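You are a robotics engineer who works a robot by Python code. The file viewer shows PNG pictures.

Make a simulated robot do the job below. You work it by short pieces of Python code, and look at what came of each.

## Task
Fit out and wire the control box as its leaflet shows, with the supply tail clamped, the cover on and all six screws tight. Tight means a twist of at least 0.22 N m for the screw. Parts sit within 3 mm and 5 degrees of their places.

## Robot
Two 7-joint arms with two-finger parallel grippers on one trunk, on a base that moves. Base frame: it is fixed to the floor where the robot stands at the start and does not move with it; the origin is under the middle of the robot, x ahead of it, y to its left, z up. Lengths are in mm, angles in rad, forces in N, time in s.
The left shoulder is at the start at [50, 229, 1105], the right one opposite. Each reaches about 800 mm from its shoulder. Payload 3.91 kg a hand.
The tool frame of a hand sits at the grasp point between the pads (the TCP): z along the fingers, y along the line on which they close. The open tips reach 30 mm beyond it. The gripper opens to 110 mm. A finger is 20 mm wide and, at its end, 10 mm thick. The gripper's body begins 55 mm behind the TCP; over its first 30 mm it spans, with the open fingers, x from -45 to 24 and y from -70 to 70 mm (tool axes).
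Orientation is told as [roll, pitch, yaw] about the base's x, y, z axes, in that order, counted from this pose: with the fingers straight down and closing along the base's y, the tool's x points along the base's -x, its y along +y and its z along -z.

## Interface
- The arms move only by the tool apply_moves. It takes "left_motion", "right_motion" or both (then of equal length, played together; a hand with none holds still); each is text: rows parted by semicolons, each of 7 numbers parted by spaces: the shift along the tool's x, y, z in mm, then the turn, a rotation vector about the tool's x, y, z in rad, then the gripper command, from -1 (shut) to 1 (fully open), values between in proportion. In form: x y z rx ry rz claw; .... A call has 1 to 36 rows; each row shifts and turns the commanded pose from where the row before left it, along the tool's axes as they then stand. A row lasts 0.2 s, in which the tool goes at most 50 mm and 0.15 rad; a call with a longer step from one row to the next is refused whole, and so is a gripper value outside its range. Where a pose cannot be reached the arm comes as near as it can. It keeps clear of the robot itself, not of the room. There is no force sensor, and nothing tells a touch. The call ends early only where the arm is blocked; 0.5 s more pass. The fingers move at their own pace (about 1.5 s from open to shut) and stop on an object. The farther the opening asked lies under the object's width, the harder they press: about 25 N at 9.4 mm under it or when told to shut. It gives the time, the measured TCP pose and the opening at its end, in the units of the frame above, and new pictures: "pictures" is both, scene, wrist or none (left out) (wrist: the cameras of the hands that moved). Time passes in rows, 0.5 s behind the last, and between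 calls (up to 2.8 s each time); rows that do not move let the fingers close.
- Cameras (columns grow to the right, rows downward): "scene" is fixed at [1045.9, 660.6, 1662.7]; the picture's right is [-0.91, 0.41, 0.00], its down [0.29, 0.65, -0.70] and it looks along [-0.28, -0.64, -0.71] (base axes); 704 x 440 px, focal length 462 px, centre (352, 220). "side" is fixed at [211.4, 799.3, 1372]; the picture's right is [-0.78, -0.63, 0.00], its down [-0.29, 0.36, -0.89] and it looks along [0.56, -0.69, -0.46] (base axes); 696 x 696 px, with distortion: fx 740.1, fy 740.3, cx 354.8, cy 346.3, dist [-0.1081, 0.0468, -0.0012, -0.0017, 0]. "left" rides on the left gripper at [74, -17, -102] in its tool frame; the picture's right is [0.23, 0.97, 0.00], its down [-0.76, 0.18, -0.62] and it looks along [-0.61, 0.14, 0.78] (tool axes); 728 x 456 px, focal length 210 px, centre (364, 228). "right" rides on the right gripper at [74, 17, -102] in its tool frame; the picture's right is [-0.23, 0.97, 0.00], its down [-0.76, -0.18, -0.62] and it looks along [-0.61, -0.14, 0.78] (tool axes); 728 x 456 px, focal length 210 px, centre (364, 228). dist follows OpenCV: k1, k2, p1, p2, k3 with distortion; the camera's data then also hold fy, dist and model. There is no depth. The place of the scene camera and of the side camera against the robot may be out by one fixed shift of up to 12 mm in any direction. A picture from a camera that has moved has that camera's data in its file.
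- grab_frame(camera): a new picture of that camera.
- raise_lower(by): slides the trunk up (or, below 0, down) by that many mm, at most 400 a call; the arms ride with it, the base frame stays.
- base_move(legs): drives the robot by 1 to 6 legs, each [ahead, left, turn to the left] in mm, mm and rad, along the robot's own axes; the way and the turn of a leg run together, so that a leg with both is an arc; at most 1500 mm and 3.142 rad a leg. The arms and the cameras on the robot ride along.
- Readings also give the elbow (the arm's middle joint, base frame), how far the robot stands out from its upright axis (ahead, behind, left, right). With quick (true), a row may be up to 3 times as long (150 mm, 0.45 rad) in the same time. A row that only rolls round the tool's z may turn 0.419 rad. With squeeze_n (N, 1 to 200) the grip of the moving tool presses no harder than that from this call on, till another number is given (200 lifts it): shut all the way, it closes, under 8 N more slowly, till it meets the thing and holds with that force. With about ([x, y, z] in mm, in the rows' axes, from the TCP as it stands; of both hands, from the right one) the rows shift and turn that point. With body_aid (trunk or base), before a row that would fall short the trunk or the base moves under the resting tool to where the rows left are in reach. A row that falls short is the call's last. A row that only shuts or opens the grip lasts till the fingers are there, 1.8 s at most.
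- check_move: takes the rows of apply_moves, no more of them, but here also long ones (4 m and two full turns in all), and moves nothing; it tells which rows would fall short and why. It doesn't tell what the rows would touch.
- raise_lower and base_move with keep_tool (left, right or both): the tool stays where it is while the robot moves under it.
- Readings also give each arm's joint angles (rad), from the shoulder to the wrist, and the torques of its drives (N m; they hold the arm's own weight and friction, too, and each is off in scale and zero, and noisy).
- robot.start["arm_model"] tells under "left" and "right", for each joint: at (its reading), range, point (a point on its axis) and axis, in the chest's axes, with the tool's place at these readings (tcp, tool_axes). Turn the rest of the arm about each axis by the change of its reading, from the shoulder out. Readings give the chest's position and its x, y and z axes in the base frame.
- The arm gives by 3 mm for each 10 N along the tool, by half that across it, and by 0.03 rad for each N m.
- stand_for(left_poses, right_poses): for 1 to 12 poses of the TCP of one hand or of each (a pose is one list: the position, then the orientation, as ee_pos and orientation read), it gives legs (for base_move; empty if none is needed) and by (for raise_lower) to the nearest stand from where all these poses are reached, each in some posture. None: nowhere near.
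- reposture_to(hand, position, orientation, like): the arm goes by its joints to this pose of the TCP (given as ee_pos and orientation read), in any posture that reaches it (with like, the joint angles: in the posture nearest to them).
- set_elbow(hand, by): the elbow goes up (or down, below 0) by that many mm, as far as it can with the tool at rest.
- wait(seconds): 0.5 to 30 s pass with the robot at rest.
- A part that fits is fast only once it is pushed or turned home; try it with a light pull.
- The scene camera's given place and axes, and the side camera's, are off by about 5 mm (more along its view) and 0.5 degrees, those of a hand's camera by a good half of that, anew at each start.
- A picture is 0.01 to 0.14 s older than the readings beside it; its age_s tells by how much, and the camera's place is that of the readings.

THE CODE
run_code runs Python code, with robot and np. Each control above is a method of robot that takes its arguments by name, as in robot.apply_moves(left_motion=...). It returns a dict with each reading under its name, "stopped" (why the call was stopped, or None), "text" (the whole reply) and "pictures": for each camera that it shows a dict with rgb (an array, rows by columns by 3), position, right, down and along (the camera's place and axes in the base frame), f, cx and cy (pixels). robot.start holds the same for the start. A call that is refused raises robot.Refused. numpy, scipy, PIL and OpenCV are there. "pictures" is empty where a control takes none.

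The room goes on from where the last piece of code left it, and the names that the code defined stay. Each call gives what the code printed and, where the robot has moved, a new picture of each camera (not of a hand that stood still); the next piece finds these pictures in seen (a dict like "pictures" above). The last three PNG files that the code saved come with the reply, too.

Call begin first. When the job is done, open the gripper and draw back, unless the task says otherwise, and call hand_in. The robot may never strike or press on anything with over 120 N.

Request:
begin()

```text
The code runs in /workdir/runs/start0.
t: 0.0
left_ee_pos: [479.0, 96.0, 1125.5]
left_orientation: [-0.001, 0.0, 0.001]
left_gripper_width: 110.1
left_joint angles: [1.88, 0.391, -1.34, 1.382, -1.339, 1.957, -2.072]
left_joint torques: [13.47, -0.69, 4.58, -1.01, 0.06, 0.31, -0.09]
left_elbow: [326.8, 329.8, 1197.9]
right_ee_pos: [317.8, -269.7, 1141.9]
right_orientation: [0.003, 0.001, 0.001]
right_gripper_width: 109.9
right_joint angles: [-0.131, 2.236, 0.651, 2.042, -0.777, 1.62, -2.379]
right_joint torques: [6.13, 6.12, 4.52, -4.82, 0.03, 0.06, -0.11]
right_elbow: [93.4, -464.5, 1301.6]
trunk travel left (down, up): [-325.0, 178.0]
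robot x, y, heading: [2.0, -2.8, 0.003]
stands out: [525.0, 295.0, 398.0, 540.0]
chest position: [0.9, -0.2, 1105.2]
chest axes: [[1.0, 0.0, 0.0], [0.0, 1.0, 0.0], [0.0, 0.0, 1.0]]
at 0 s; pictures: scene, right, left, side
```

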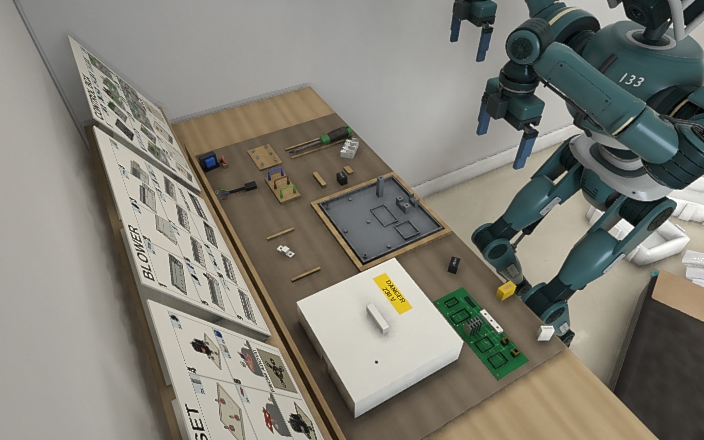

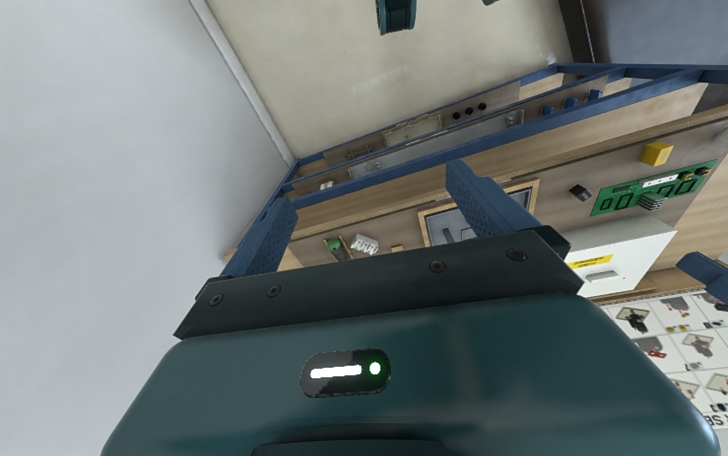

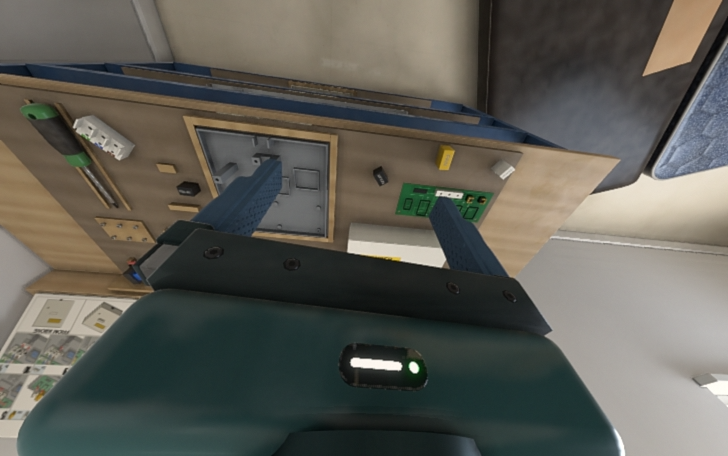

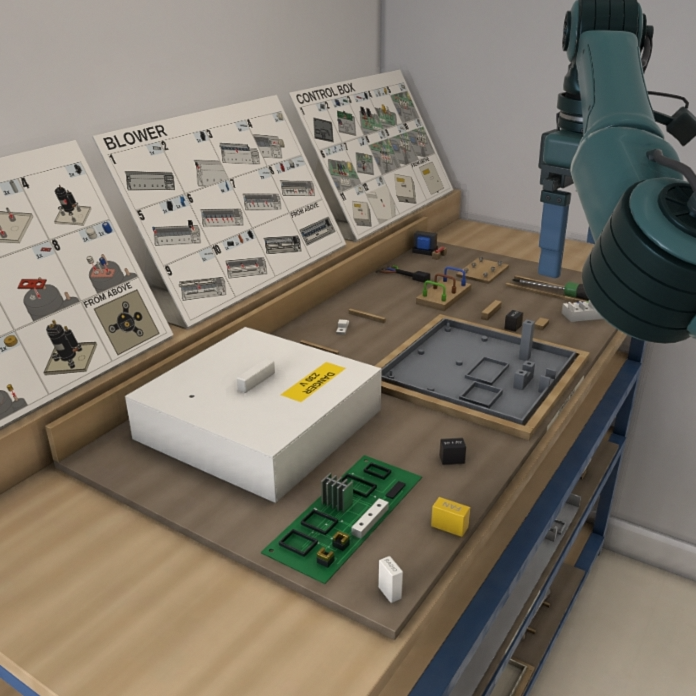

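```python
import numpy as np, cv2, json
from PIL import Image
s=robot.start
print(s.keys())
for k,v in s.items():
    if k not in('pictures','text'): print(k,v)
for k,p in s['pictures'].items():
    print(k,{a:(b if a!='rgb' else b.shape) for a,b in p.items()})
print([m for m in dir(robot) if not m.startswith('_')])
```

```text
dict_keys(['stopped', 'text', 't', 'left_ee_pos', 'left_orientation', 'left_gripper_width', 'left_joint angles', 'left_joint torques', 'left_elbow', 'right_ee_pos', 'right_orientation', 'right_gripper_width', 'right_joint angles', 'right_joint torques', 'right_elbow', 'trunk travel left (down, up)', 'robot x, y, heading', 'stands out', 'chest position', 'chest axes', 'pictures', 'arm_model'])
stopped None
t 0.0
left_ee_pos [479.0, 96.0, 1125.5]
left_orientation [-0.001, 0.0, 0.001]
left_gripper_width 110.1
left_joint angles [1.88, 0.391, -1.34, 1.382, -1.339, 1.957, -2.072]
left_joint torques [13.47, -0.69, 4.58, -1.01, 0.06, 0.31, -0.09]
left_elbow [326.8, 329.8, 1197.9]
right_ee_pos [317.8, -269.7, 1141.9]
right_orientation [0.003, 0.001, 0.001]
right_gripper_width 109.9
right_joint angles [-0.131, 2.236, 0.651, 2.042, -0.777, 1.62, -2.379]
right_joint torques [6.13, 6.12, 4.52, -4.82, 0.03, 0.06, -0.11]
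right_elbow [93.4, -464.5, 1301.6]
trunk travel left (down, up) [-325.0, 178.0]
robot x, y, heading [2.0, -2.8, 0.003]
stands out [525.0, 295.0, 398.0, 540.0]
chest position [0.9, -0.2, 1105.2]
chest axes [[1.0, 0.0, 0.0], [0.0, 1.0, 0.0], [0.0, 0.0, 1.0]]
arm_model {'left': {'at': [1.8792, 0.3906, -1.34094, 1.38143, -1.33832, 1.95686, -2.07153], 'range': [[-1.15192, 2.96706], [-0.40143, 2.56563], [-2.56563, 2.56563], [0.03491, 2.51327], [-2.86234, 2.86234], [-2.00713, 2.00713], [-3.00197, 3.00197]], 'point': [[50.0, 164.6, 0.0], [50.0, 229.0, 0.0], [131.9, 264.4, 26.1], [328.8, 329.0, 93.6], [387.7, 261.9, 134.0], [478.5, 96.1, 210.8], [478.5, 96.1, 155.8]], 'axis': [[0.0, -1.0, 0.0], [-0.3035, 0.0, 0.9528], [-0.881, -0.3808, -0.2807], [0.3782, -0.2107, -0.9014], [-0.4449, 0.8126, -0.3766], [0.8771, 0.4803, 0.0001], [-0.0001, 0.0, 1.0]], 'slides': [False, False, False, False, False, False, False], 'tcp': [478.5, 96.1, 20.8], 'tool_axes': [[-1.0, -0.0002, -0.0001], [-0.0002, 1.0, 0.0], [0.0001, 0.0, -1.0]]}, 'right': {'at': [-0.13142, 2.23629, 0.65031, 2.04256, -0.77597, 1.61932, -2.37836], 'range': [[-1.15192, 2.96706], [-0.40143, 2.56563], [-2.56563, 2.56563], [0.03491, 2.51327], [-2.86234, 2.86234], [-2.00713, 2.00713], [-3.00197, 3.00197]], 'point': [[50.0, -164.6, 0.0], [50.0, -229.0, 0.0], [57.5, -302.2, 56.9], [92.1, -465.4, 197.1], [170.6, -409.7, 216.1], [317.8, -268.8, 226.2], [317.8, -268.8, 171.2]], 'axis': [[0.0, -1.0, 0.0], [-0.9914, 0.0, 0.131], [0.0809, -0.7866, 0.6122], [-0.5183, 0.4914, 0.6999], [0.7217, 0.6905, 0.0496], [-0.6913, 0.7225, 0.0005], [0.0004, 0.0011, -1.0]], 'slides': [False, False, False, False, False, False, False], 'tcp': [317.9, -268.6, 36.2], 'tool_axes': [[-1.0, 0.0, -0.0004], [0.0, 1.0, 0.0011], [0.0004, 0.0011, -1.0]]}}
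scene {'position': array([1045.9,  660.6, 1662.7]), 'right': array([-0.9133,  0.4073,  0.    ]), 'down': array([ 0.291 ,  0.6525, -0.6997]), 'along': array([-0.285 , -0.639 , -0.7144]), 'f': 461.8, 'cx': 352.0, 'cy': 220.0, 'age_s': 0.033, 'rgb': (440, 704, 3)}
right {'position': array([ 246. , -251.5, 1244. ]), 'right': array([2.264e-01, 9.740e-01, 5.000e-04]), 'down': array([ 0.7607, -0.1772,  0.6244]), 'along': array([ 0.6083, -0.141 , -0.7811]), 'f': 209.7, 'cx': 364.0, 'cy': 228.0, 'age_s': 0.03, 'rgb': (456, 728, 3)}
left {'position': array([ 404.5,   78.4, 1228.6]), 'right': array([-0.2273,  0.9738, -0.0012]), 'down': array([0.7611, 0.1784, 0.6235]), 'along': array([ 0.6075,  0.1408, -0.7818]), 'f': 209.7, 'cx': 364.0, 'cy': 228.0, 'age_s': 0.034, 'rgb': (456, 728, 3)}
side {'position': array([ 211.4,  799.3, 1372. ]), 'right': array([-0.7796, -0.6263,  0.    ]), 'down': array([-0.2873,  0.3576, -0.8886]), 'along': array([ 0.5565, -0.6927, -0.4588]), 'f': 740.1, 'cx': 354.8, 'cy': 346.3, 'fy': 740.3, 'dist': array([-0.1081,  0.0468, -0.0012, -0.0017,  0.    ]), 'model': 'radial', 'age_s': 0.047, 'rgb': (696, 696, 3)}
['Refused', 'start']
at 0 s; pictures: none, as the robot has not moved
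```

```python
lib = r'''
import numpy as np, cv2
from PIL import Image
from scipy.spatial.transform import Rotation as Rot
R0=np.diag([-1.,1.,-1.])
def ori2R(o): return Rot.from_euler('xyz',o).as_matrix()@R0
def R2ori(R): return Rot.from_matrix(R@R0.T).as_euler('xyz')
def Rz(a): return Rot.from_rotvec([0,0,a]).as_matrix()
def Ry(a): return Rot.from_rotvec([0,a,0]).as_matrix()
def Rx(a): return Rot.from_rotvec([a,0,0]).as_matrix()
def camM(c): return np.array([c['right'],c['down'],c['along']],float)
def proj(c,P):
    P=np.atleast_2d(np.array(P,float)); q=(P-c['position'])@camM(c).T
    x=q[:,0]/q[:,2]; y=q[:,1]/q[:,2]
    if 'dist' in c:
        k1,k2,p1,p2,k3=c['dist']; r2=x*x+y*y; f=1+k1*r2+k2*r2**2+k3*r2**3
        x,y=x*f+2*p1*x*y+p2*(r2+2*x*x), y*f+p1*(r2+2*y*y)+2*p2*x*y
    return np.stack([c['cx']+c['f']*x,c['cy']+c.get('fy',c['f'])*y],1)
def ray(c,uv):
    u,v=uv; x=(u-c['cx'])/c['f']; y=(v-c['cy'])/c.get('fy',c['f'])
    if 'dist' in c:
        x,y=cv2.undistortPoints(np.array([[[x,y]]],float),np.eye(3),np.array(c['dist'],float))[0,0]
    d=np.linalg.solve(camM(c),np.array([x,y,1.])); return d/np.linalg.norm(d)
def onz(c,uv,z):
    d=ray(c,uv); o=np.array(c['position'],float); return o+d*(z-o[2])/d[2]
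def tri(obs):
    A=np.zeros((3,3)); b=np.zeros(3)
    for c,uv in obs:
        d=ray(c,uv); M=np.eye(3)-np.outer(d,d); A+=M; b+=M@c['position']
    P=np.linalg.solve(A,b)
    return P,[float(np.linalg.norm(np.cross(ray(c,uv),P-c['position']))) for c,uv in obs]
def crop(c,x0,y0,x1,y1,name,s=None,rot=False,grid=True,marks=None):
    im=c['rgb'] if isinstance(c,dict) else c
    sub=im[y0:y1,x0:x1]
    if s is None: s=max(1,int(min(1400/(x1-x0),1100/(y1-y0))))
    big=cv2.resize(sub,None,fx=s,fy=s,interpolation=cv2.INTER_CUBIC).copy()
    if marks is not None:
        for u,v in marks:
            cv2.drawMarker(big,(int(round((u-x0)*s)),int(round((v-y0)*s))),(255,0,255),cv2.MARKER_CROSS,9,1)
    if rot: big=big[::-1,::-1].copy()
    elif grid:
        st=10 if s>=5 else (20 if s>=3 else 50)
        for u in range(-(-x0//st)*st,x1,st):
            cv2.line(big,(int((u-x0)*s),0),(int((u-x0)*s),8),(255,255,0),1); cv2.putText(big,str(u),(int((u-x0)*s)-12,20),0,0.38,(255,255,0),1)
        for v in range(-(-y0//st)*st,y1,st):
            cv2.line(big,(0,int((v-y0)*s)),(8,int((v-y0)*s)),(255,255,0),1); cv2.putText(big,str(v),(10,int((v-y0)*s)+4),0,0.38,(255,255,0),1)
    Image.fromarray(big).save(name)
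'''
open('lib.py','w').write(lib); exec(lib)
P=robot.start['pictures']
crop(P['side'],280,55,470,250,'a.png')
crop(P['side'],320,210,640,450,'b.png')
crop(P['scene'],180,110,480,310,'c.png')
```

```text
at 0 s; pictures: a.png, b.png, c.png
```

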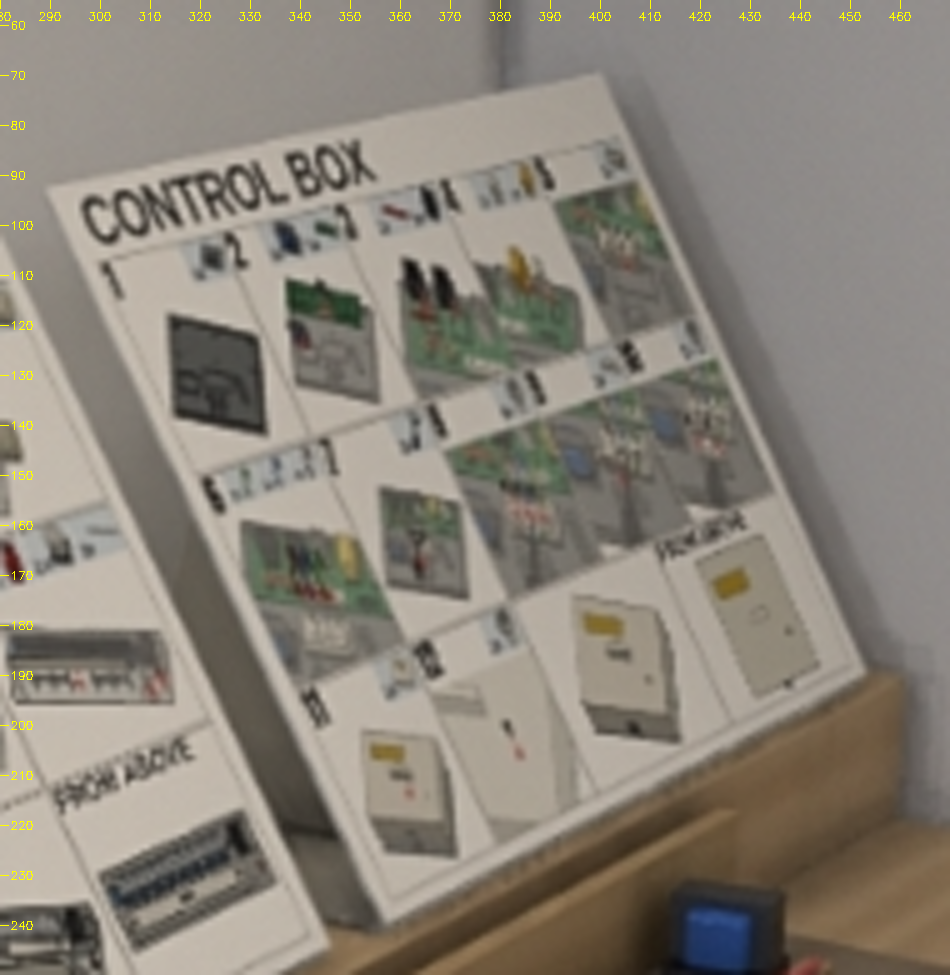

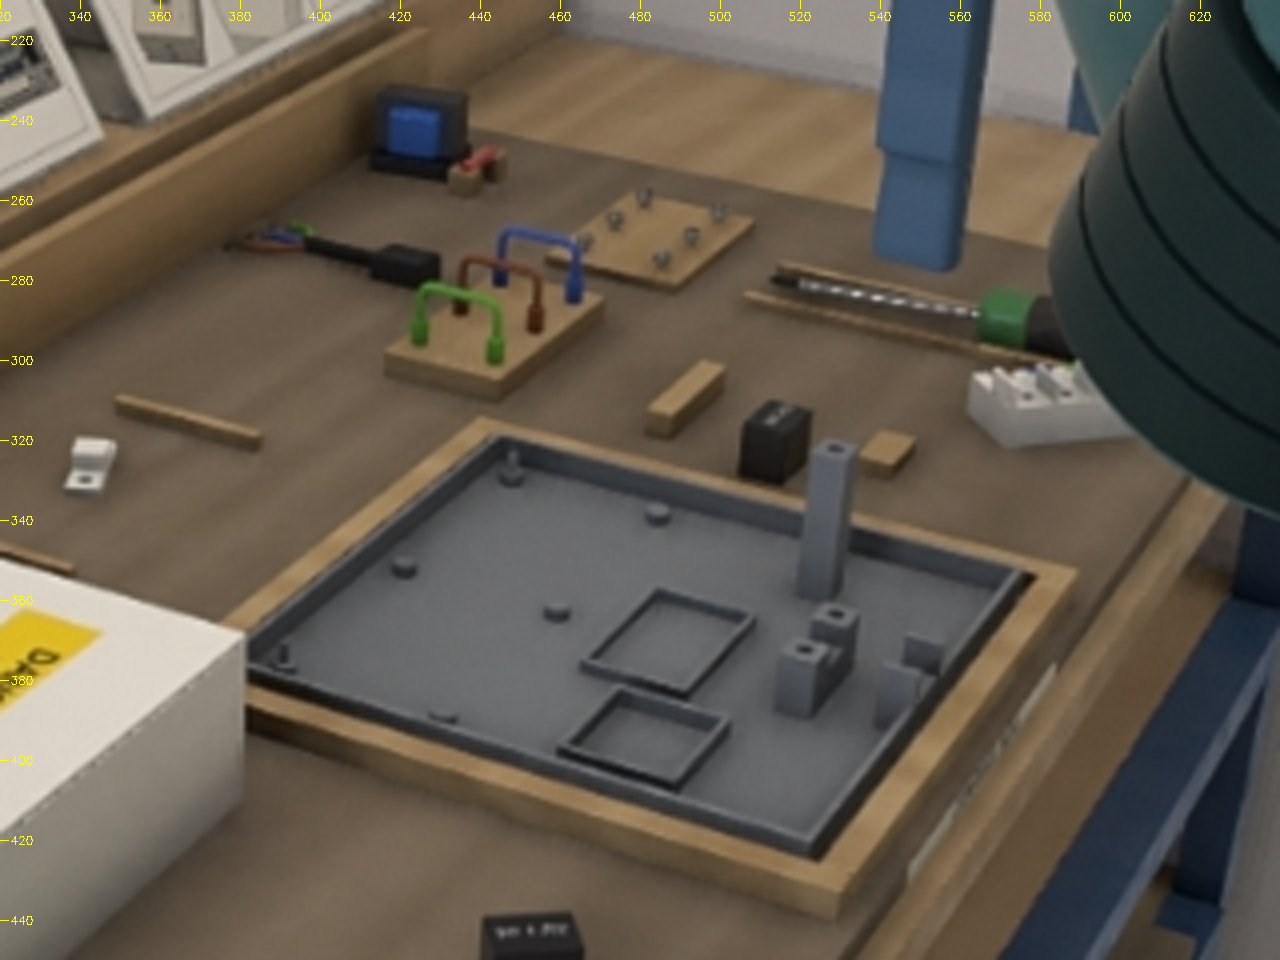

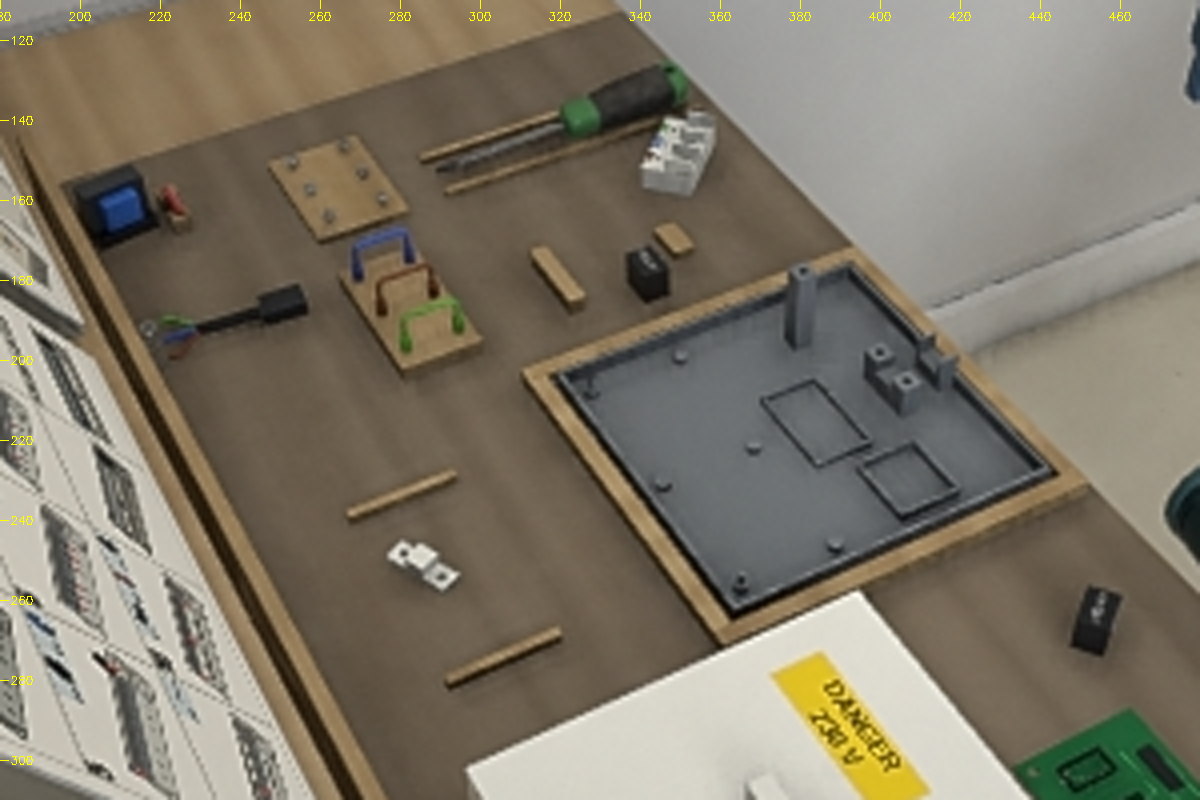

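```python
S=P['scene'];D=P['side']
pts={'frame far right':((311,202.5),(440,314.5)),'frame near right':((393,171.5),(589,352)),'frame near left':((451.5,230),(529.5,433.5)),
'post top':((380,177.5),(528.5,322)),'clampR':((400,198),(529,363.5)),'clampL':((406.5,205),(521,372.5)),
'cover knob':((377,316),(255,371)),'cover hole':((376,362),(191.5,396)),
'leaf TL':((76,72),(289.5,92.5)),'leaf TR':((68,35),(400,69.5)),'leaf BR':((166,122),(453.5,189)),
'trafo':((208,156),(425,234)),'clamp':((285,250),(343,323))}
for k,(a,b) in pts.items():
    p,e=tri([(S,a),(D,b)]); print(k,p.round(0),np.round(e,1))
crop(S,0,0,300,260,'a.png')
```

```text
frame far right [ 796. -155.  860.] [1.5 1.5]
frame near right [ 547. -183.  858.] [0.4 0.4]
frame near left [520.  66. 855.] [0.4 0.4]
post top [ 622. -118.  911.] [0.8 0.8]
clampR [590. -66. 874.] [0.3 0.3]
clampL [588. -37. 874.] [0.7 0.7]
cover knob [811. 249. 923.] [1.9 1.9]
cover hole [849. 322. 907.] [1.2 1.2]
leaf TL [1203. -271. 1200.] [42. 42.]
leaf TR [1226. -630. 1173.] [2.5 2.5]
leaf BR [1069. -610.  915.] [14.5 14.5]
trafo [ 996. -407.  891.] [2.2 2.2]
clamp [905. -34. 856.] [1.1 1.1]
at 0 s; pictures: a.png
```

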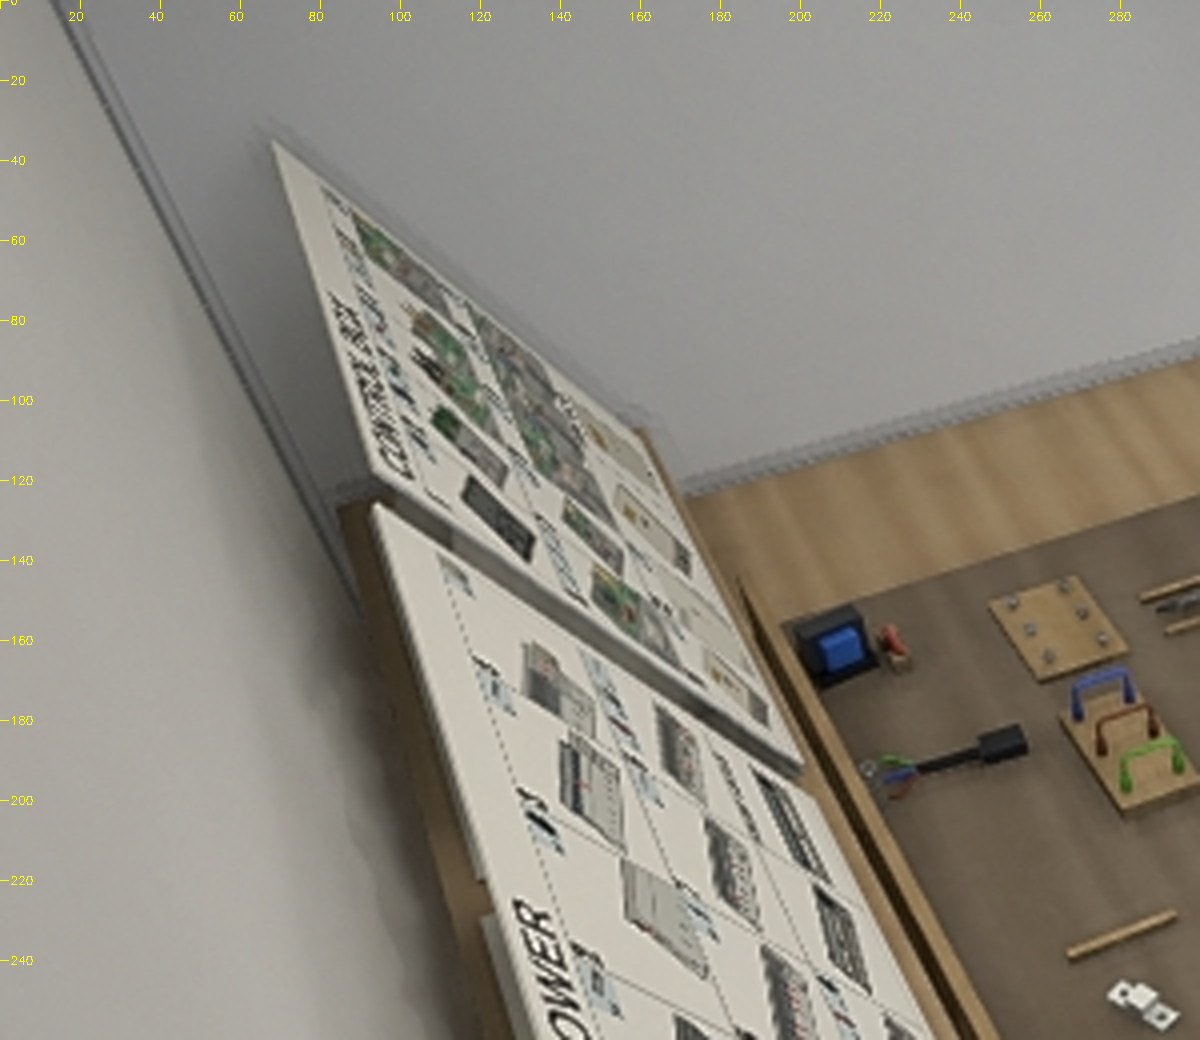

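```python
pts={'leaf TL':((92,118),(289.5,92.5)),'leaf TR':((68,35),(400,69.5)),'leaf BR':((160,107),(453.5,189)),'leaf BL':((200,191),(357,240))}
LF={}
for k,(a,b) in pts.items():
    p,e=tri([(S,a),(D,b)]); print(k,p.round(0),np.round(e,1)); LF[k]=p
for n,uv,z in [('bench R near',(310,83),842),('bench R far',(172,123),842),('bench near L',(660,440),842),('mat near L',(568,347),850),('mat near R',(335,113),850),('floor wall',(418,197),0),('floor wall2',(580,134),0)]:
    print(n,onz(S,uv,z).round(0))
# room corner
d1=ray(D,(380,30)); d2=ray(S,(50,62))
A=np.array([d1[:2],-d2[:2]]).T; t=np.linalg.solve(A,(S['position']-D['position'])[:2]); print('corner',D['position']+t[0]*d1)
for n,uv,z in [('screws',(265,157),860),('links',(283,187),860),('driver tip',(289,152),856),('driver end',(351,129),862),('terminal',(350,148),865),('relayR',(342,176),870),('fuse',(223,161),862),('tail grip',(250,186),858),('tail ends',(219,194),852),('relayL',(454,263),870),('yellow',(506,288),875),('white',(546,331),875),('pcb',(480,333),852)]:
    print(n,onz(S,uv,z).round(0))
```

```text
leaf TL [1191. -229. 1169.] [1. 1.]
leaf TR [1226. -630. 1173.] [2.5 2.5]
leaf BR [1080. -650.  921.] [5.6 5.6]
leaf BL [1044. -247.  911.] [3.2 3.2]
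bench R near [ 579. -747.  842.]
bench R far [1060. -691.  842.]
bench near L [454. 616. 842.]
mat near L [479. 419. 850.]
mat near R [ 577. -524.  850.]
floor wall [  -6. -840.    0.]
floor wall2 [-1203.  -932.     0.]
corner [1290.19195481 -635.71085406 1252.70905504]
screws [ 848. -383.  860.]
links [ 841. -241.  860.]
driver tip [ 778. -383.  856.]
driver end [ 573. -407.  862.]
terminal [ 616. -318.  865.]
relayR [ 687. -208.  870.]
fuse [ 960. -411.  862.]
tail grip [ 919. -283.  858.]
tail ends [1000. -292.  852.]
relayL [579. 164. 870.]
yellow [519. 268. 875.]
white [512. 383. 875.]
pcb [618. 325. 852.]
at 0 s; pictures: none, as the robot has not moved
```

```python
crop(S,440,0,704,360,'a.png')
print('toe (right cam)',onz(P['right'],(396,33),20).round(0))
print('toe (scene)',onz(S,(508,278),10).round(0),onz(S,(558,345),10).round(0))
print(robot.start['text'])
r=robot.stand_for(right_poses=[[996,-407,880,0,0,0.105]])
print(r)
r=robot.stand_for(right_poses=[[996,-407,880,0,0,0.105],[600,-50,880,0,0,0.105]])
print(r)
```

```text
toe (right cam) [188. -97.  20.]
toe (scene) [-101. -204.   10.] [-76. 147.  10.]
t: 0.0
left_ee_pos: [479.0, 96.0, 1125.5]
left_orientation: [-0.001, 0.0, 0.001]
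left_gripper_width: 110.1
left_joint angles: [1.88, 0.391, -1.34, 1.382, -1.339, 1.957, -2.072]
left_joint torques: [13.47, -0.69, 4.58, -1.01, 0.06, 0.31, -0.09]
left_elbow: [326.8, 329.8, 1197.9]
right_ee_pos: [317.8, -269.7, 1141.9]
right_orientation: [0.003, 0.001, 0.001]
right_gripper_width: 109.9
right_joint angles: [-0.131, 2.236, 0.651, 2.042, -0.777, 1.62, -2.379]
right_joint torques: [6.13, 6.12, 4.52, -4.82, 0.03, 0.06, -0.11]
right_elbow: [93.4, -464.5, 1301.6]
trunk travel left (down, up): [-325.0, 178.0]
robot x, y, heading: [2.0, -2.8, 0.003]
stands out: [525.0, 295.0, 398.0, 540.0]
chest position: [0.9, -0.2, 1105.2]
chest axes: [[1.0, 0.0, 0.0], [0.0, 1.0, 0.0], [0.0, 0.0, 1.0]]
{'stopped': None, 'text': 'legs: [[225.0, -300.0, 0.0], [0.0, 0.0, 1.047]]\nby: 0.0', 'legs': [[225.0, -300.0, 0.0], [0.0, 0.0, 1.047]], 'by': 0.0, 'pictures': {}}
{'stopped': None, 'text': 'legs: [[225.0, -300.0, 0.0], [0.0, 0.0, 1.047]]\nby: 0.0', 'legs': [[225.0, -300.0, 0.0], [0.0, 0.0, 1.047]], 'by': 0.0, 'pictures': {}}
at 0 s; pictures: scene, side, a.png
```

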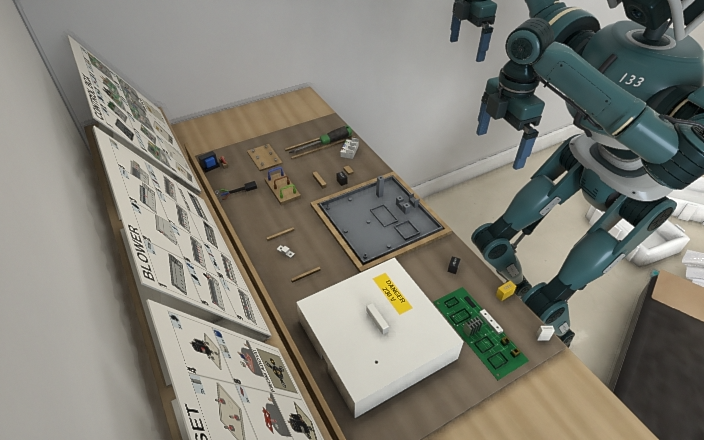

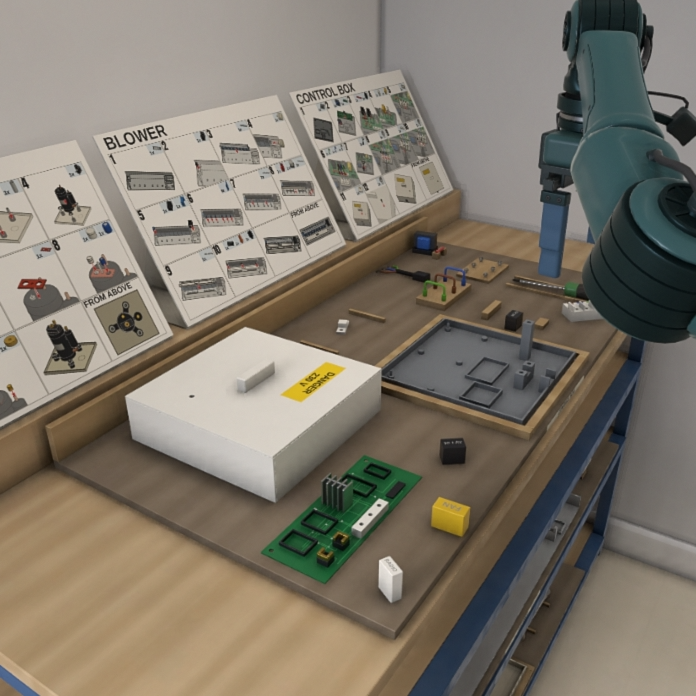

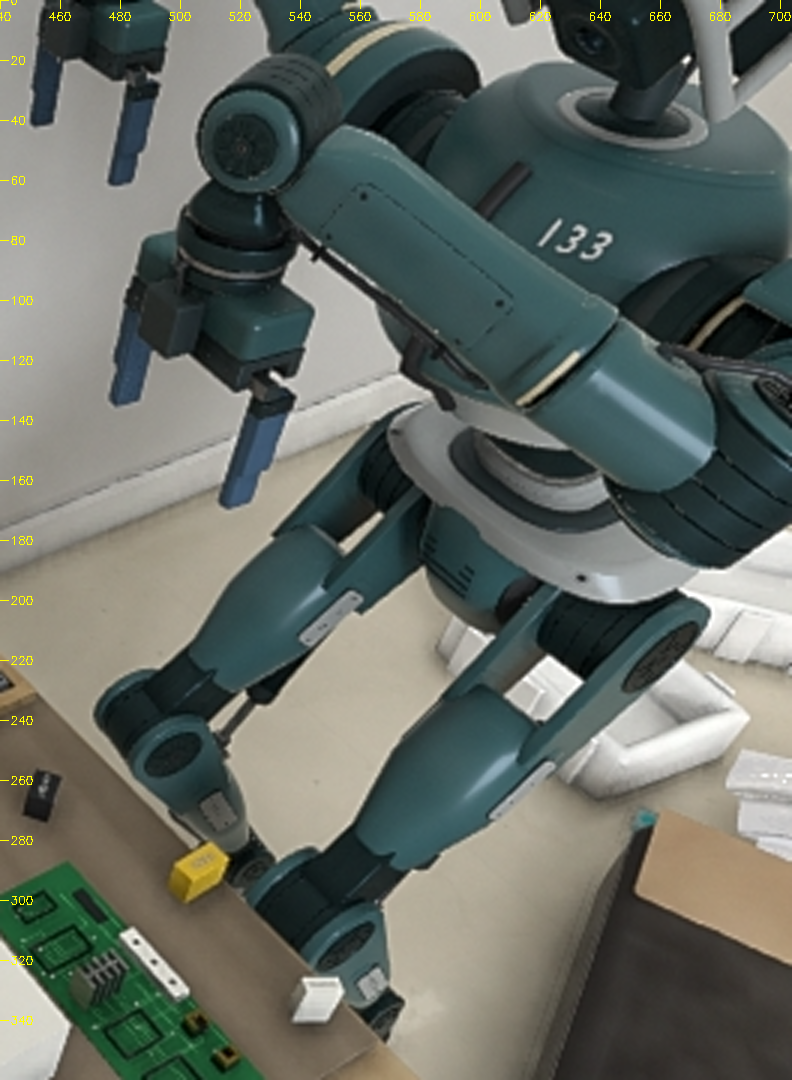

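```python
lib2 = r'''
TH=0.105
RB=Rz(TH)
def B(u,v,z): return RB@np.array([u,v,z],float)
def toB(p): return (RB.T@np.array(p,float).T).T
ST={'last':robot.start}
GR={'left':1.0,'right':1.0}
def upd(r):
    if 'left_ee_pos' in r: ST['last']=r
    return r
def pose(h,r=None):
    r=r or ST['last']; return np.array(r[h+'_ee_pos'],float),ori2R(r[h+'_orientation'])
def wid(h): return ST['last'][h+'_gripper_width']
def g_of(w): return float(np.clip(w/55.-1,-1,1))
def Rt(yaw=0,pitch=0,roll=0):
    # bench-relative: yaw about z, pitch>0 = fingers lean toward the tool's "ahead" (away from the camera side)
    return Rz(TH+yaw)@Ry(-pitch)@Rx(roll)@R0
def rows_between(p0,Ra,p1,Rb,g,step=40,astep=0.13,n=None):
    rv=Rot.from_matrix(Ra.T@Rb).as_rotvec()
    if n is None: n=max(1,int(np.ceil(np.linalg.norm(p1-p0)/step-1e-9)),int(np.ceil(np.linalg.norm(rv)/astep-1e-9)))
    rows=[];Rc=Ra
    for i in range(n):
        rows.append(list(Rc.T@((p1-p0)/n))+list(rv/n)+[g]); Rc=Rc@Rot.from_rotvec(rv/n).as_matrix()
    return rows
def txt(rows): return '; '.join(' '.join('%.5f'%x for x in r) for r in rows)
def show(h,r=None):
    r=r or ST['last']; p,R=pose(h,r)
    print(h,'uvz',toB(p).round(1),'ori',(R2ori(RB.T@R)).round(3),'w',r[h+'_gripper_width'],'q',np.round(r[h+'_joint angles'],2),'el',toB(r[h+'_elbow']).round(0),'t',r['t'],'stop',r['stopped'])
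def play(h,rows,pictures='none',**kw):
    r=None
    for i in range(0,len(rows),36):
        last=i+36>=len(rows)
        r=upd(robot.apply_moves(**{h+'_motion':txt(rows[i:i+36])},pictures=pictures if last else 'none',**kw))
        if r['stopped']: print('STOPPED',r['stopped']); break
    GR[h]=rows[-1][6]
    return r
def chk(h,p,R):
    p0,Ra=pose(h); rows=rows_between(p0,Ra,np.array(p,float),R,GR[h],step=50,astep=0.15)
    if len(rows)>36: rows=rows_between(p0,Ra,np.array(p,float),R,GR[h],n=36)
    return robot.check_move(**{h+'_motion':txt(rows)})
def go(h,p,R=None,g=None,step=40,astep=0.13,quiet=False,**kw):
    p0,Ra=pose(h)
    if R is None: R=Ra
    if g is None: g=GR[h]
    r=play(h,rows_between(p0,Ra,np.array(p,float),R,g,step,astep),**kw)
    p1,R1=pose(h)
    if not quiet:
        show(h); print('   err',toB(p1-p).round(1),Rot.from_matrix(R1@R.T).as_rotvec().round(3))
    return r
def snap(c): 
    r=robot.grab_frame(camera=c); return r['pictures'][c]
'''
open('lib2.py','w').write(lib2); exec(lib2)
print('knee',tri([(S,(472,240)),(P['right'],(396,33))]))
r=go('right',[400,-200,1140],Rt())
print(r['text'])
r=play('right',[[0,0,0,0,0,0,1]]); show('right')
r=play('right',[[0,0,0,0,0,0,1]]); show('right')
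```

```text
knee (array([ 213.42738402, -155.44177516,  454.13832544]), [6.237987801251588, 6.237987801251454])
right uvz [ 375.  -239.4 1138.3] ori [-0.001 -0.002  0.   ] w 109.9 q [-0.51  2.48  0.91  1.78 -0.8   1.55 -2.42] el [ 138. -426. 1321.] t 1.1 stop None
   err [-1.9  1.4 -1.7] [-0.001 -0.002 -0.   ]
t: 1.1
left_ee_pos: [478.7, 96.0, 1125.8]
left_orientation: [-0.001, 0.0, 0.001]
left_gripper_width: 110.1
left_joint angles: [1.88, 0.389, -1.34, 1.381, -1.339, 1.958, -2.072]
left_joint torques: [13.09, -1.01, 4.76, -1.12, 0.13, 0.22, 0.0]
left_elbow: [331.7, 329.4, 1197.0]
right_ee_pos: [398.0, -198.8, 1138.3]
right_orientation: [-0.001, -0.002, 0.105]
right_gripper_width: 109.9
right_joint angles: [-0.51, 2.477, 0.906, 1.775, -0.801, 1.552, -2.424]
right_joint torques: [9.85, 2.99, 4.9, -4.47, -0.05, -0.05, -0.06]
right_elbow: [181.4, -409.1, 1321.4]
right joints allow a turn about the tool's z of: [5.411, -0.698]
trunk travel left (down, up): [-325.0, 178.0]
robot x, y, heading: [2.0, -2.8, 0.003]
stands out: [524.0, 295.0, 397.0, 481.0]
chest position: [-0.7, -1.0, 1103.7]
chest axes: [[1.0, -0.0001, 0.0003], [0.0001, 1.0, 0.0001], [-0.0003, -0.0001, 1.0]]
right uvz [ 378.1 -238.9 1137.4] ori [-0.001 -0.002  0.   ] w 109.9 q [-0.51  2.48  0.91  1.77 -0.8   1.55 -2.43] el [ 138. -426. 1321.] t 1.4 stop None
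right uvz [ 378.  -239.  1137.3] ori [-0.001 -0.002  0.   ] w 109.9 q [-0.51  2.48  0.91  1.77 -0.8   1.55 -2.43] el [ 138. -426. 1321.] t 1.7 stop None
at 2 s; pictures: scene, right, side
```

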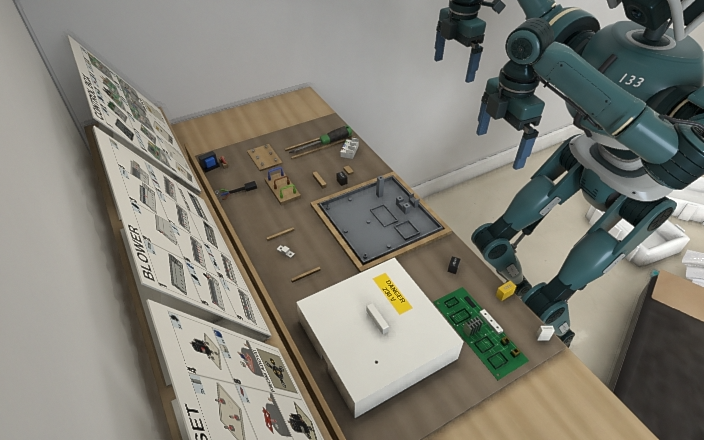

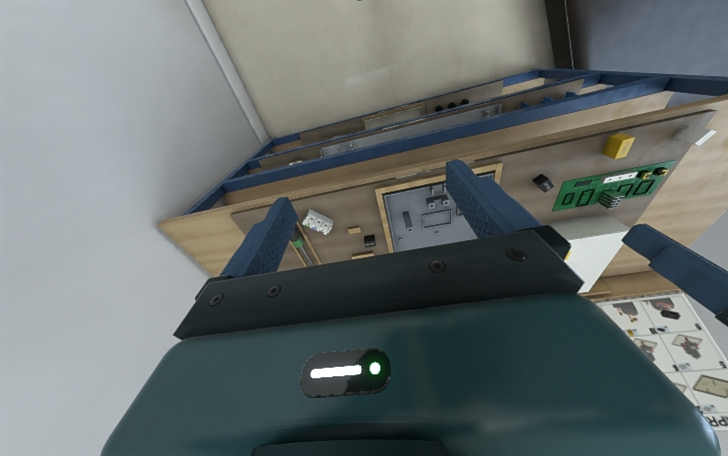

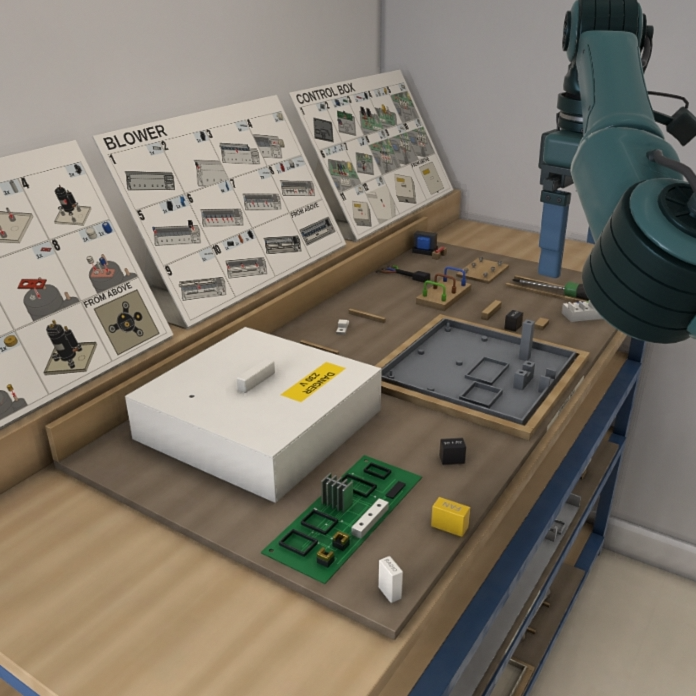

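```python
lib3=r'''
def base_pose():
    x,y,h=ST['last']['robot x, y, heading']; return np.array([x,y,0.]),h
def base_to(u,v,hd,order='turn_first',**kw):
    p,h=base_pose(); d=B(u,v,0)-p; H=hd+TH; legs=[]
    if order=='turn_first':
        if abs(H-h)>0.004: legs.append([0,0,float(H-h)])
        e=Rz(-H)@d
        if np.linalg.norm(e)>3: legs.append([float(e[0]),float(e[1]),0])
    else:
        e=Rz(-h)@d
        if np.linalg.norm(e)>3: legs.append([float(e[0]),float(e[1]),0])
        if abs(H-h)>0.004: legs.append([0,0,float(H-h)])
    r=upd(robot.base_move(legs=legs,**kw))
    p,h=base_pose(); print('base uv',toB(p).round(1)[:2],'hd',round(h-TH,3),'stop',r['stopped'],'out',r['stands out'],'chest',np.round(r['chest position'],0))
    return r
'''
open('lib3.py','w').write(lib3); exec(lib3)
r=base_to(172,-320,0.92)
print(r['text'])
```

```text
base uv [ 172.5 -327.1] hd 0.908 stop None out [525.0, 295.0, 398.0, 481.0] chest [ 205. -306. 1104.]
t: 7.8
left_ee_pos: [377.4, 150.7, 1125.4]
left_orientation: [0.001, -0.001, 1.01]
left_gripper_width: 110.1
left_joint angles: [1.88, 0.389, -1.34, 1.381, -1.339, 1.958, -2.072]
left_joint torques: [12.92, -0.65, 4.48, -1.27, 0.11, 0.3, -0.12]
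left_elbow: [100.6, 146.8, 1199.9]
right_ee_pos: [586.2, -71.4, 1138.6]
right_orientation: [-0.002, -0.002, 1.115]
right_gripper_width: 109.9
right_joint angles: [-0.51, 2.477, 0.906, 1.775, -0.801, 1.552, -2.426]
right_joint torques: [9.36, 3.57, 4.81, -4.92, 0.05, 0.13, -0.11]
right_elbow: [646.6, -365.0, 1320.1]
trunk travel left (down, up): [-324.0, 179.0]
robot x, y, heading: [205.8, -307.2, 1.013]
stands out: [525.0, 295.0, 398.0, 481.0]
chest position: [204.7, -305.6, 1104.2]
chest axes: [[0.5314, 0.8471, -0.0003], [-0.8471, 0.5314, -0.0005], [-0.0003, 0.0006, 1.0]]
at 8 s; pictures: scene, right, left, side
```

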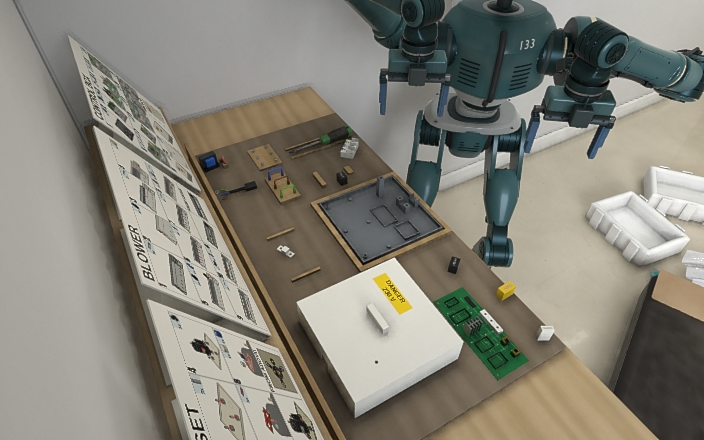

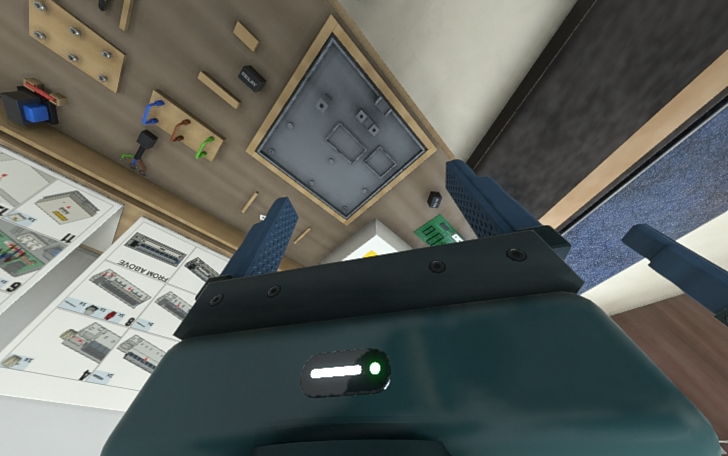

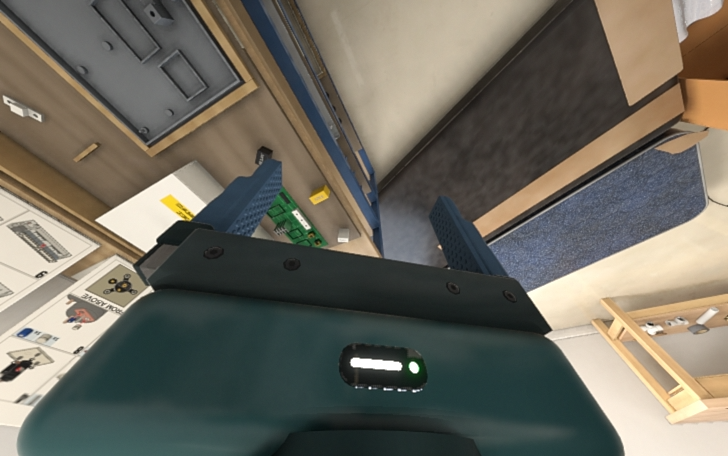

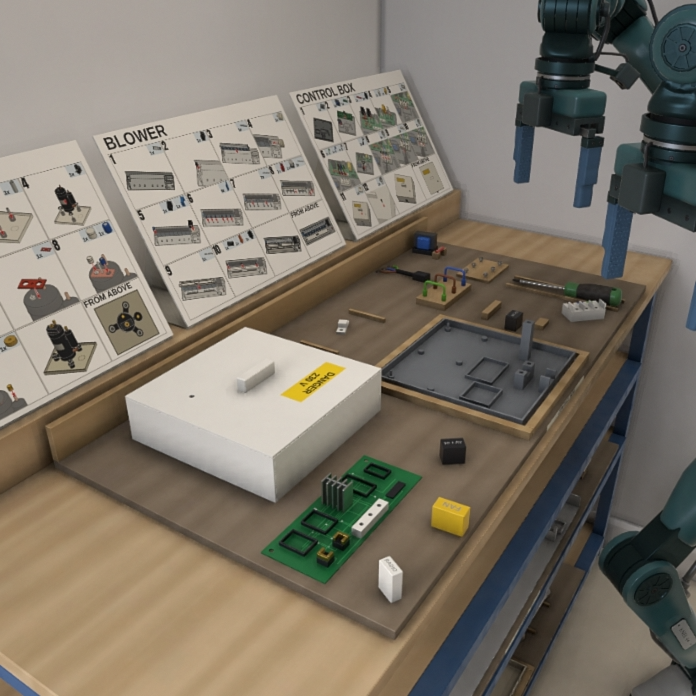

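```python
LO=LF['leaf BL'].copy(); Lx=LF['leaf TR']-LF['leaf TL']; Lx/=np.linalg.norm(Lx); Ly=LF['leaf TL']-LF['leaf BL']; Ly-=Lx*(Ly@Lx); Ly/=np.linalg.norm(Ly); Ln=np.cross(Lx,Ly)
print(Lx,Ly,Ln)
Rl=Rt(0,np.radians(60))
print(Rl.round(2))
def leafpose(a,s,d): return LO+Lx*(a)+Ly*(s+74)+Ln*d
p1=B(760,-400,1140)
print(chk('right',p1,Rt(0,0.6))['text'])
r=go('right',p1,Rt(0,0.6))
p=leafpose(200,70,160); print(p)
print(chk('right',p,Rl)['text'])
```

```text
[ 0.08723685 -0.99613679  0.01006124] [0.49498356 0.05210862 0.86733844] [-0.864512   -0.07068372  0.49761713]
[[-0.5  -0.1   0.86]
 [-0.05  0.99  0.09]
 [-0.87  0.   -0.5 ]]
every row is in reach
right uvz [ 762.5 -401.  1138.6] ori [ 0.005 -0.603 -0.002] w 109.9 q [ 0.96  1.91 -0.38  2.12 -1.65  1.76 -1.98] el [ 571. -663. 1172.] t 10.4 stop None
   err [ 2.5 -1.  -1.4] [ 0.004 -0.003  0.001]
[ 994.43758098 -450.22451096 1117.57946523]
every row is in reach
at 10 s; pictures: scene, right, side
```

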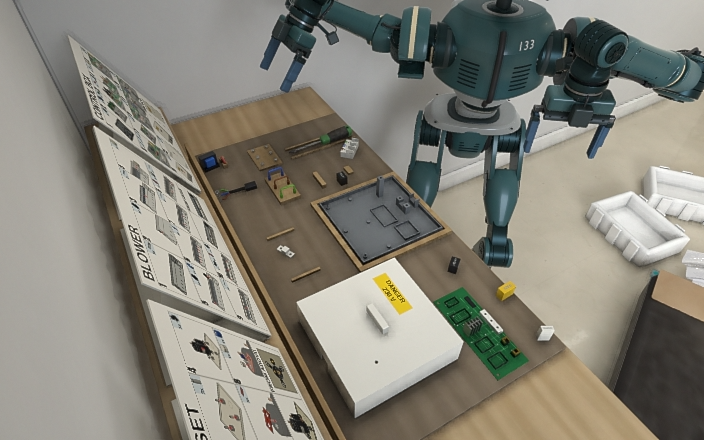

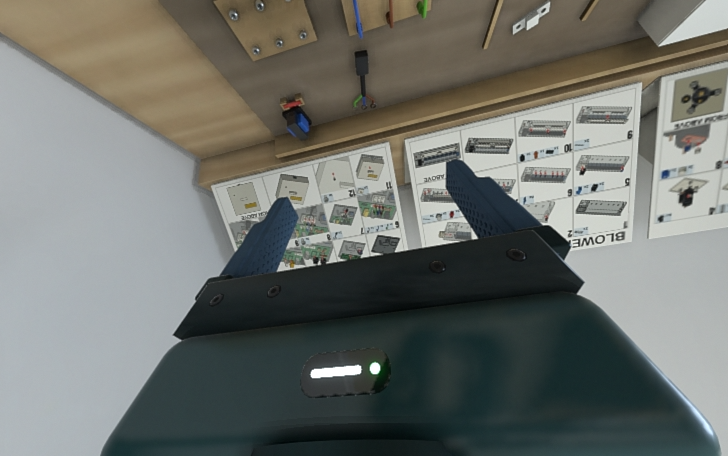

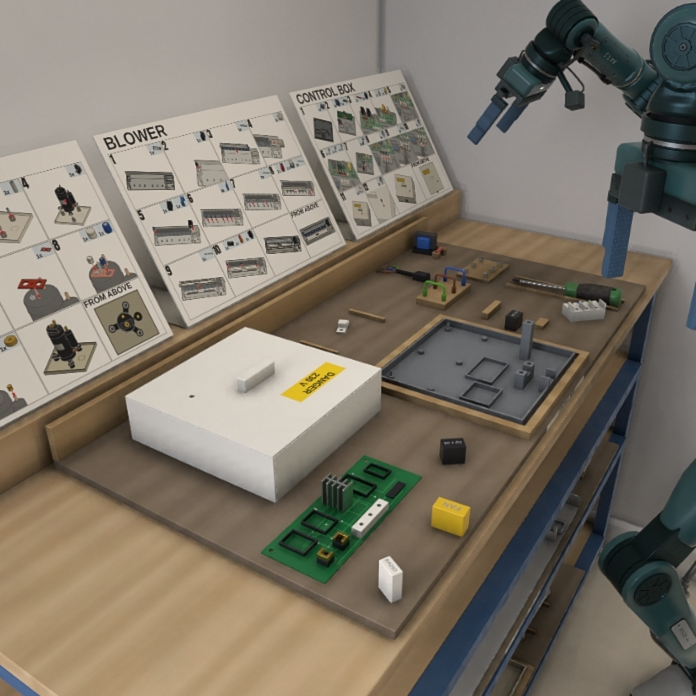

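```python
def rect(c,O,ex,ey,w,h,s,interp=cv2.INTER_CUBIC):
    # picture of the plane: O top-left corner, ex to the right, ey downward; s px/mm
    gx,gy=np.meshgrid((np.arange(int(w*s))+.5)/s,(np.arange(int(h*s))+.5)/s)
    Pp=O+gx[...,None]*ex+gy[...,None]*ey
    uv=proj(c,Pp.reshape(-1,3)).reshape(gx.shape+(2,)).astype(np.float32)-0.5
    return cv2.remap(c['rgb'],uv[...,0],uv[...,1],interp)
r=go('right',(pose('right')[0]+leafpose(180,70,160))/2,Rt(0,0.85))
r=go('right',leafpose(180,70,160),Rl)
robot.wait(seconds=0.5)
c=snap('right'); LV=[c]
Image.fromarray(rect(c,LO+Ly*320-Lx*20,Lx,-Ly,450,340,3)).save('a.png')
```

```text
right uvz [ 851.  -466.6 1126.7] ori [-0.012 -0.846  0.009] w 109.9 q [ 1.1   2.09 -0.79  2.01 -1.89  1.3  -2.17] el [ 527. -693. 1176.] t 11.5 stop None
   err [-1.3 -0.1 -1.3] [-0.008  0.003  0.   ]
right uvz [ 943.6 -532.4 1119.1] ori [ 0.006 -1.048 -0.008] w 109.9 q [ 1.17  2.07 -1.03  1.74 -2.07  0.91 -2.29] el [ 531. -696. 1168.] t 12.7 stop None
   err [ 1.5 -0.5  1.7] [ 0.003 -0.    -0.003]
at 13 s; pictures: scene, right, side, a.png
```

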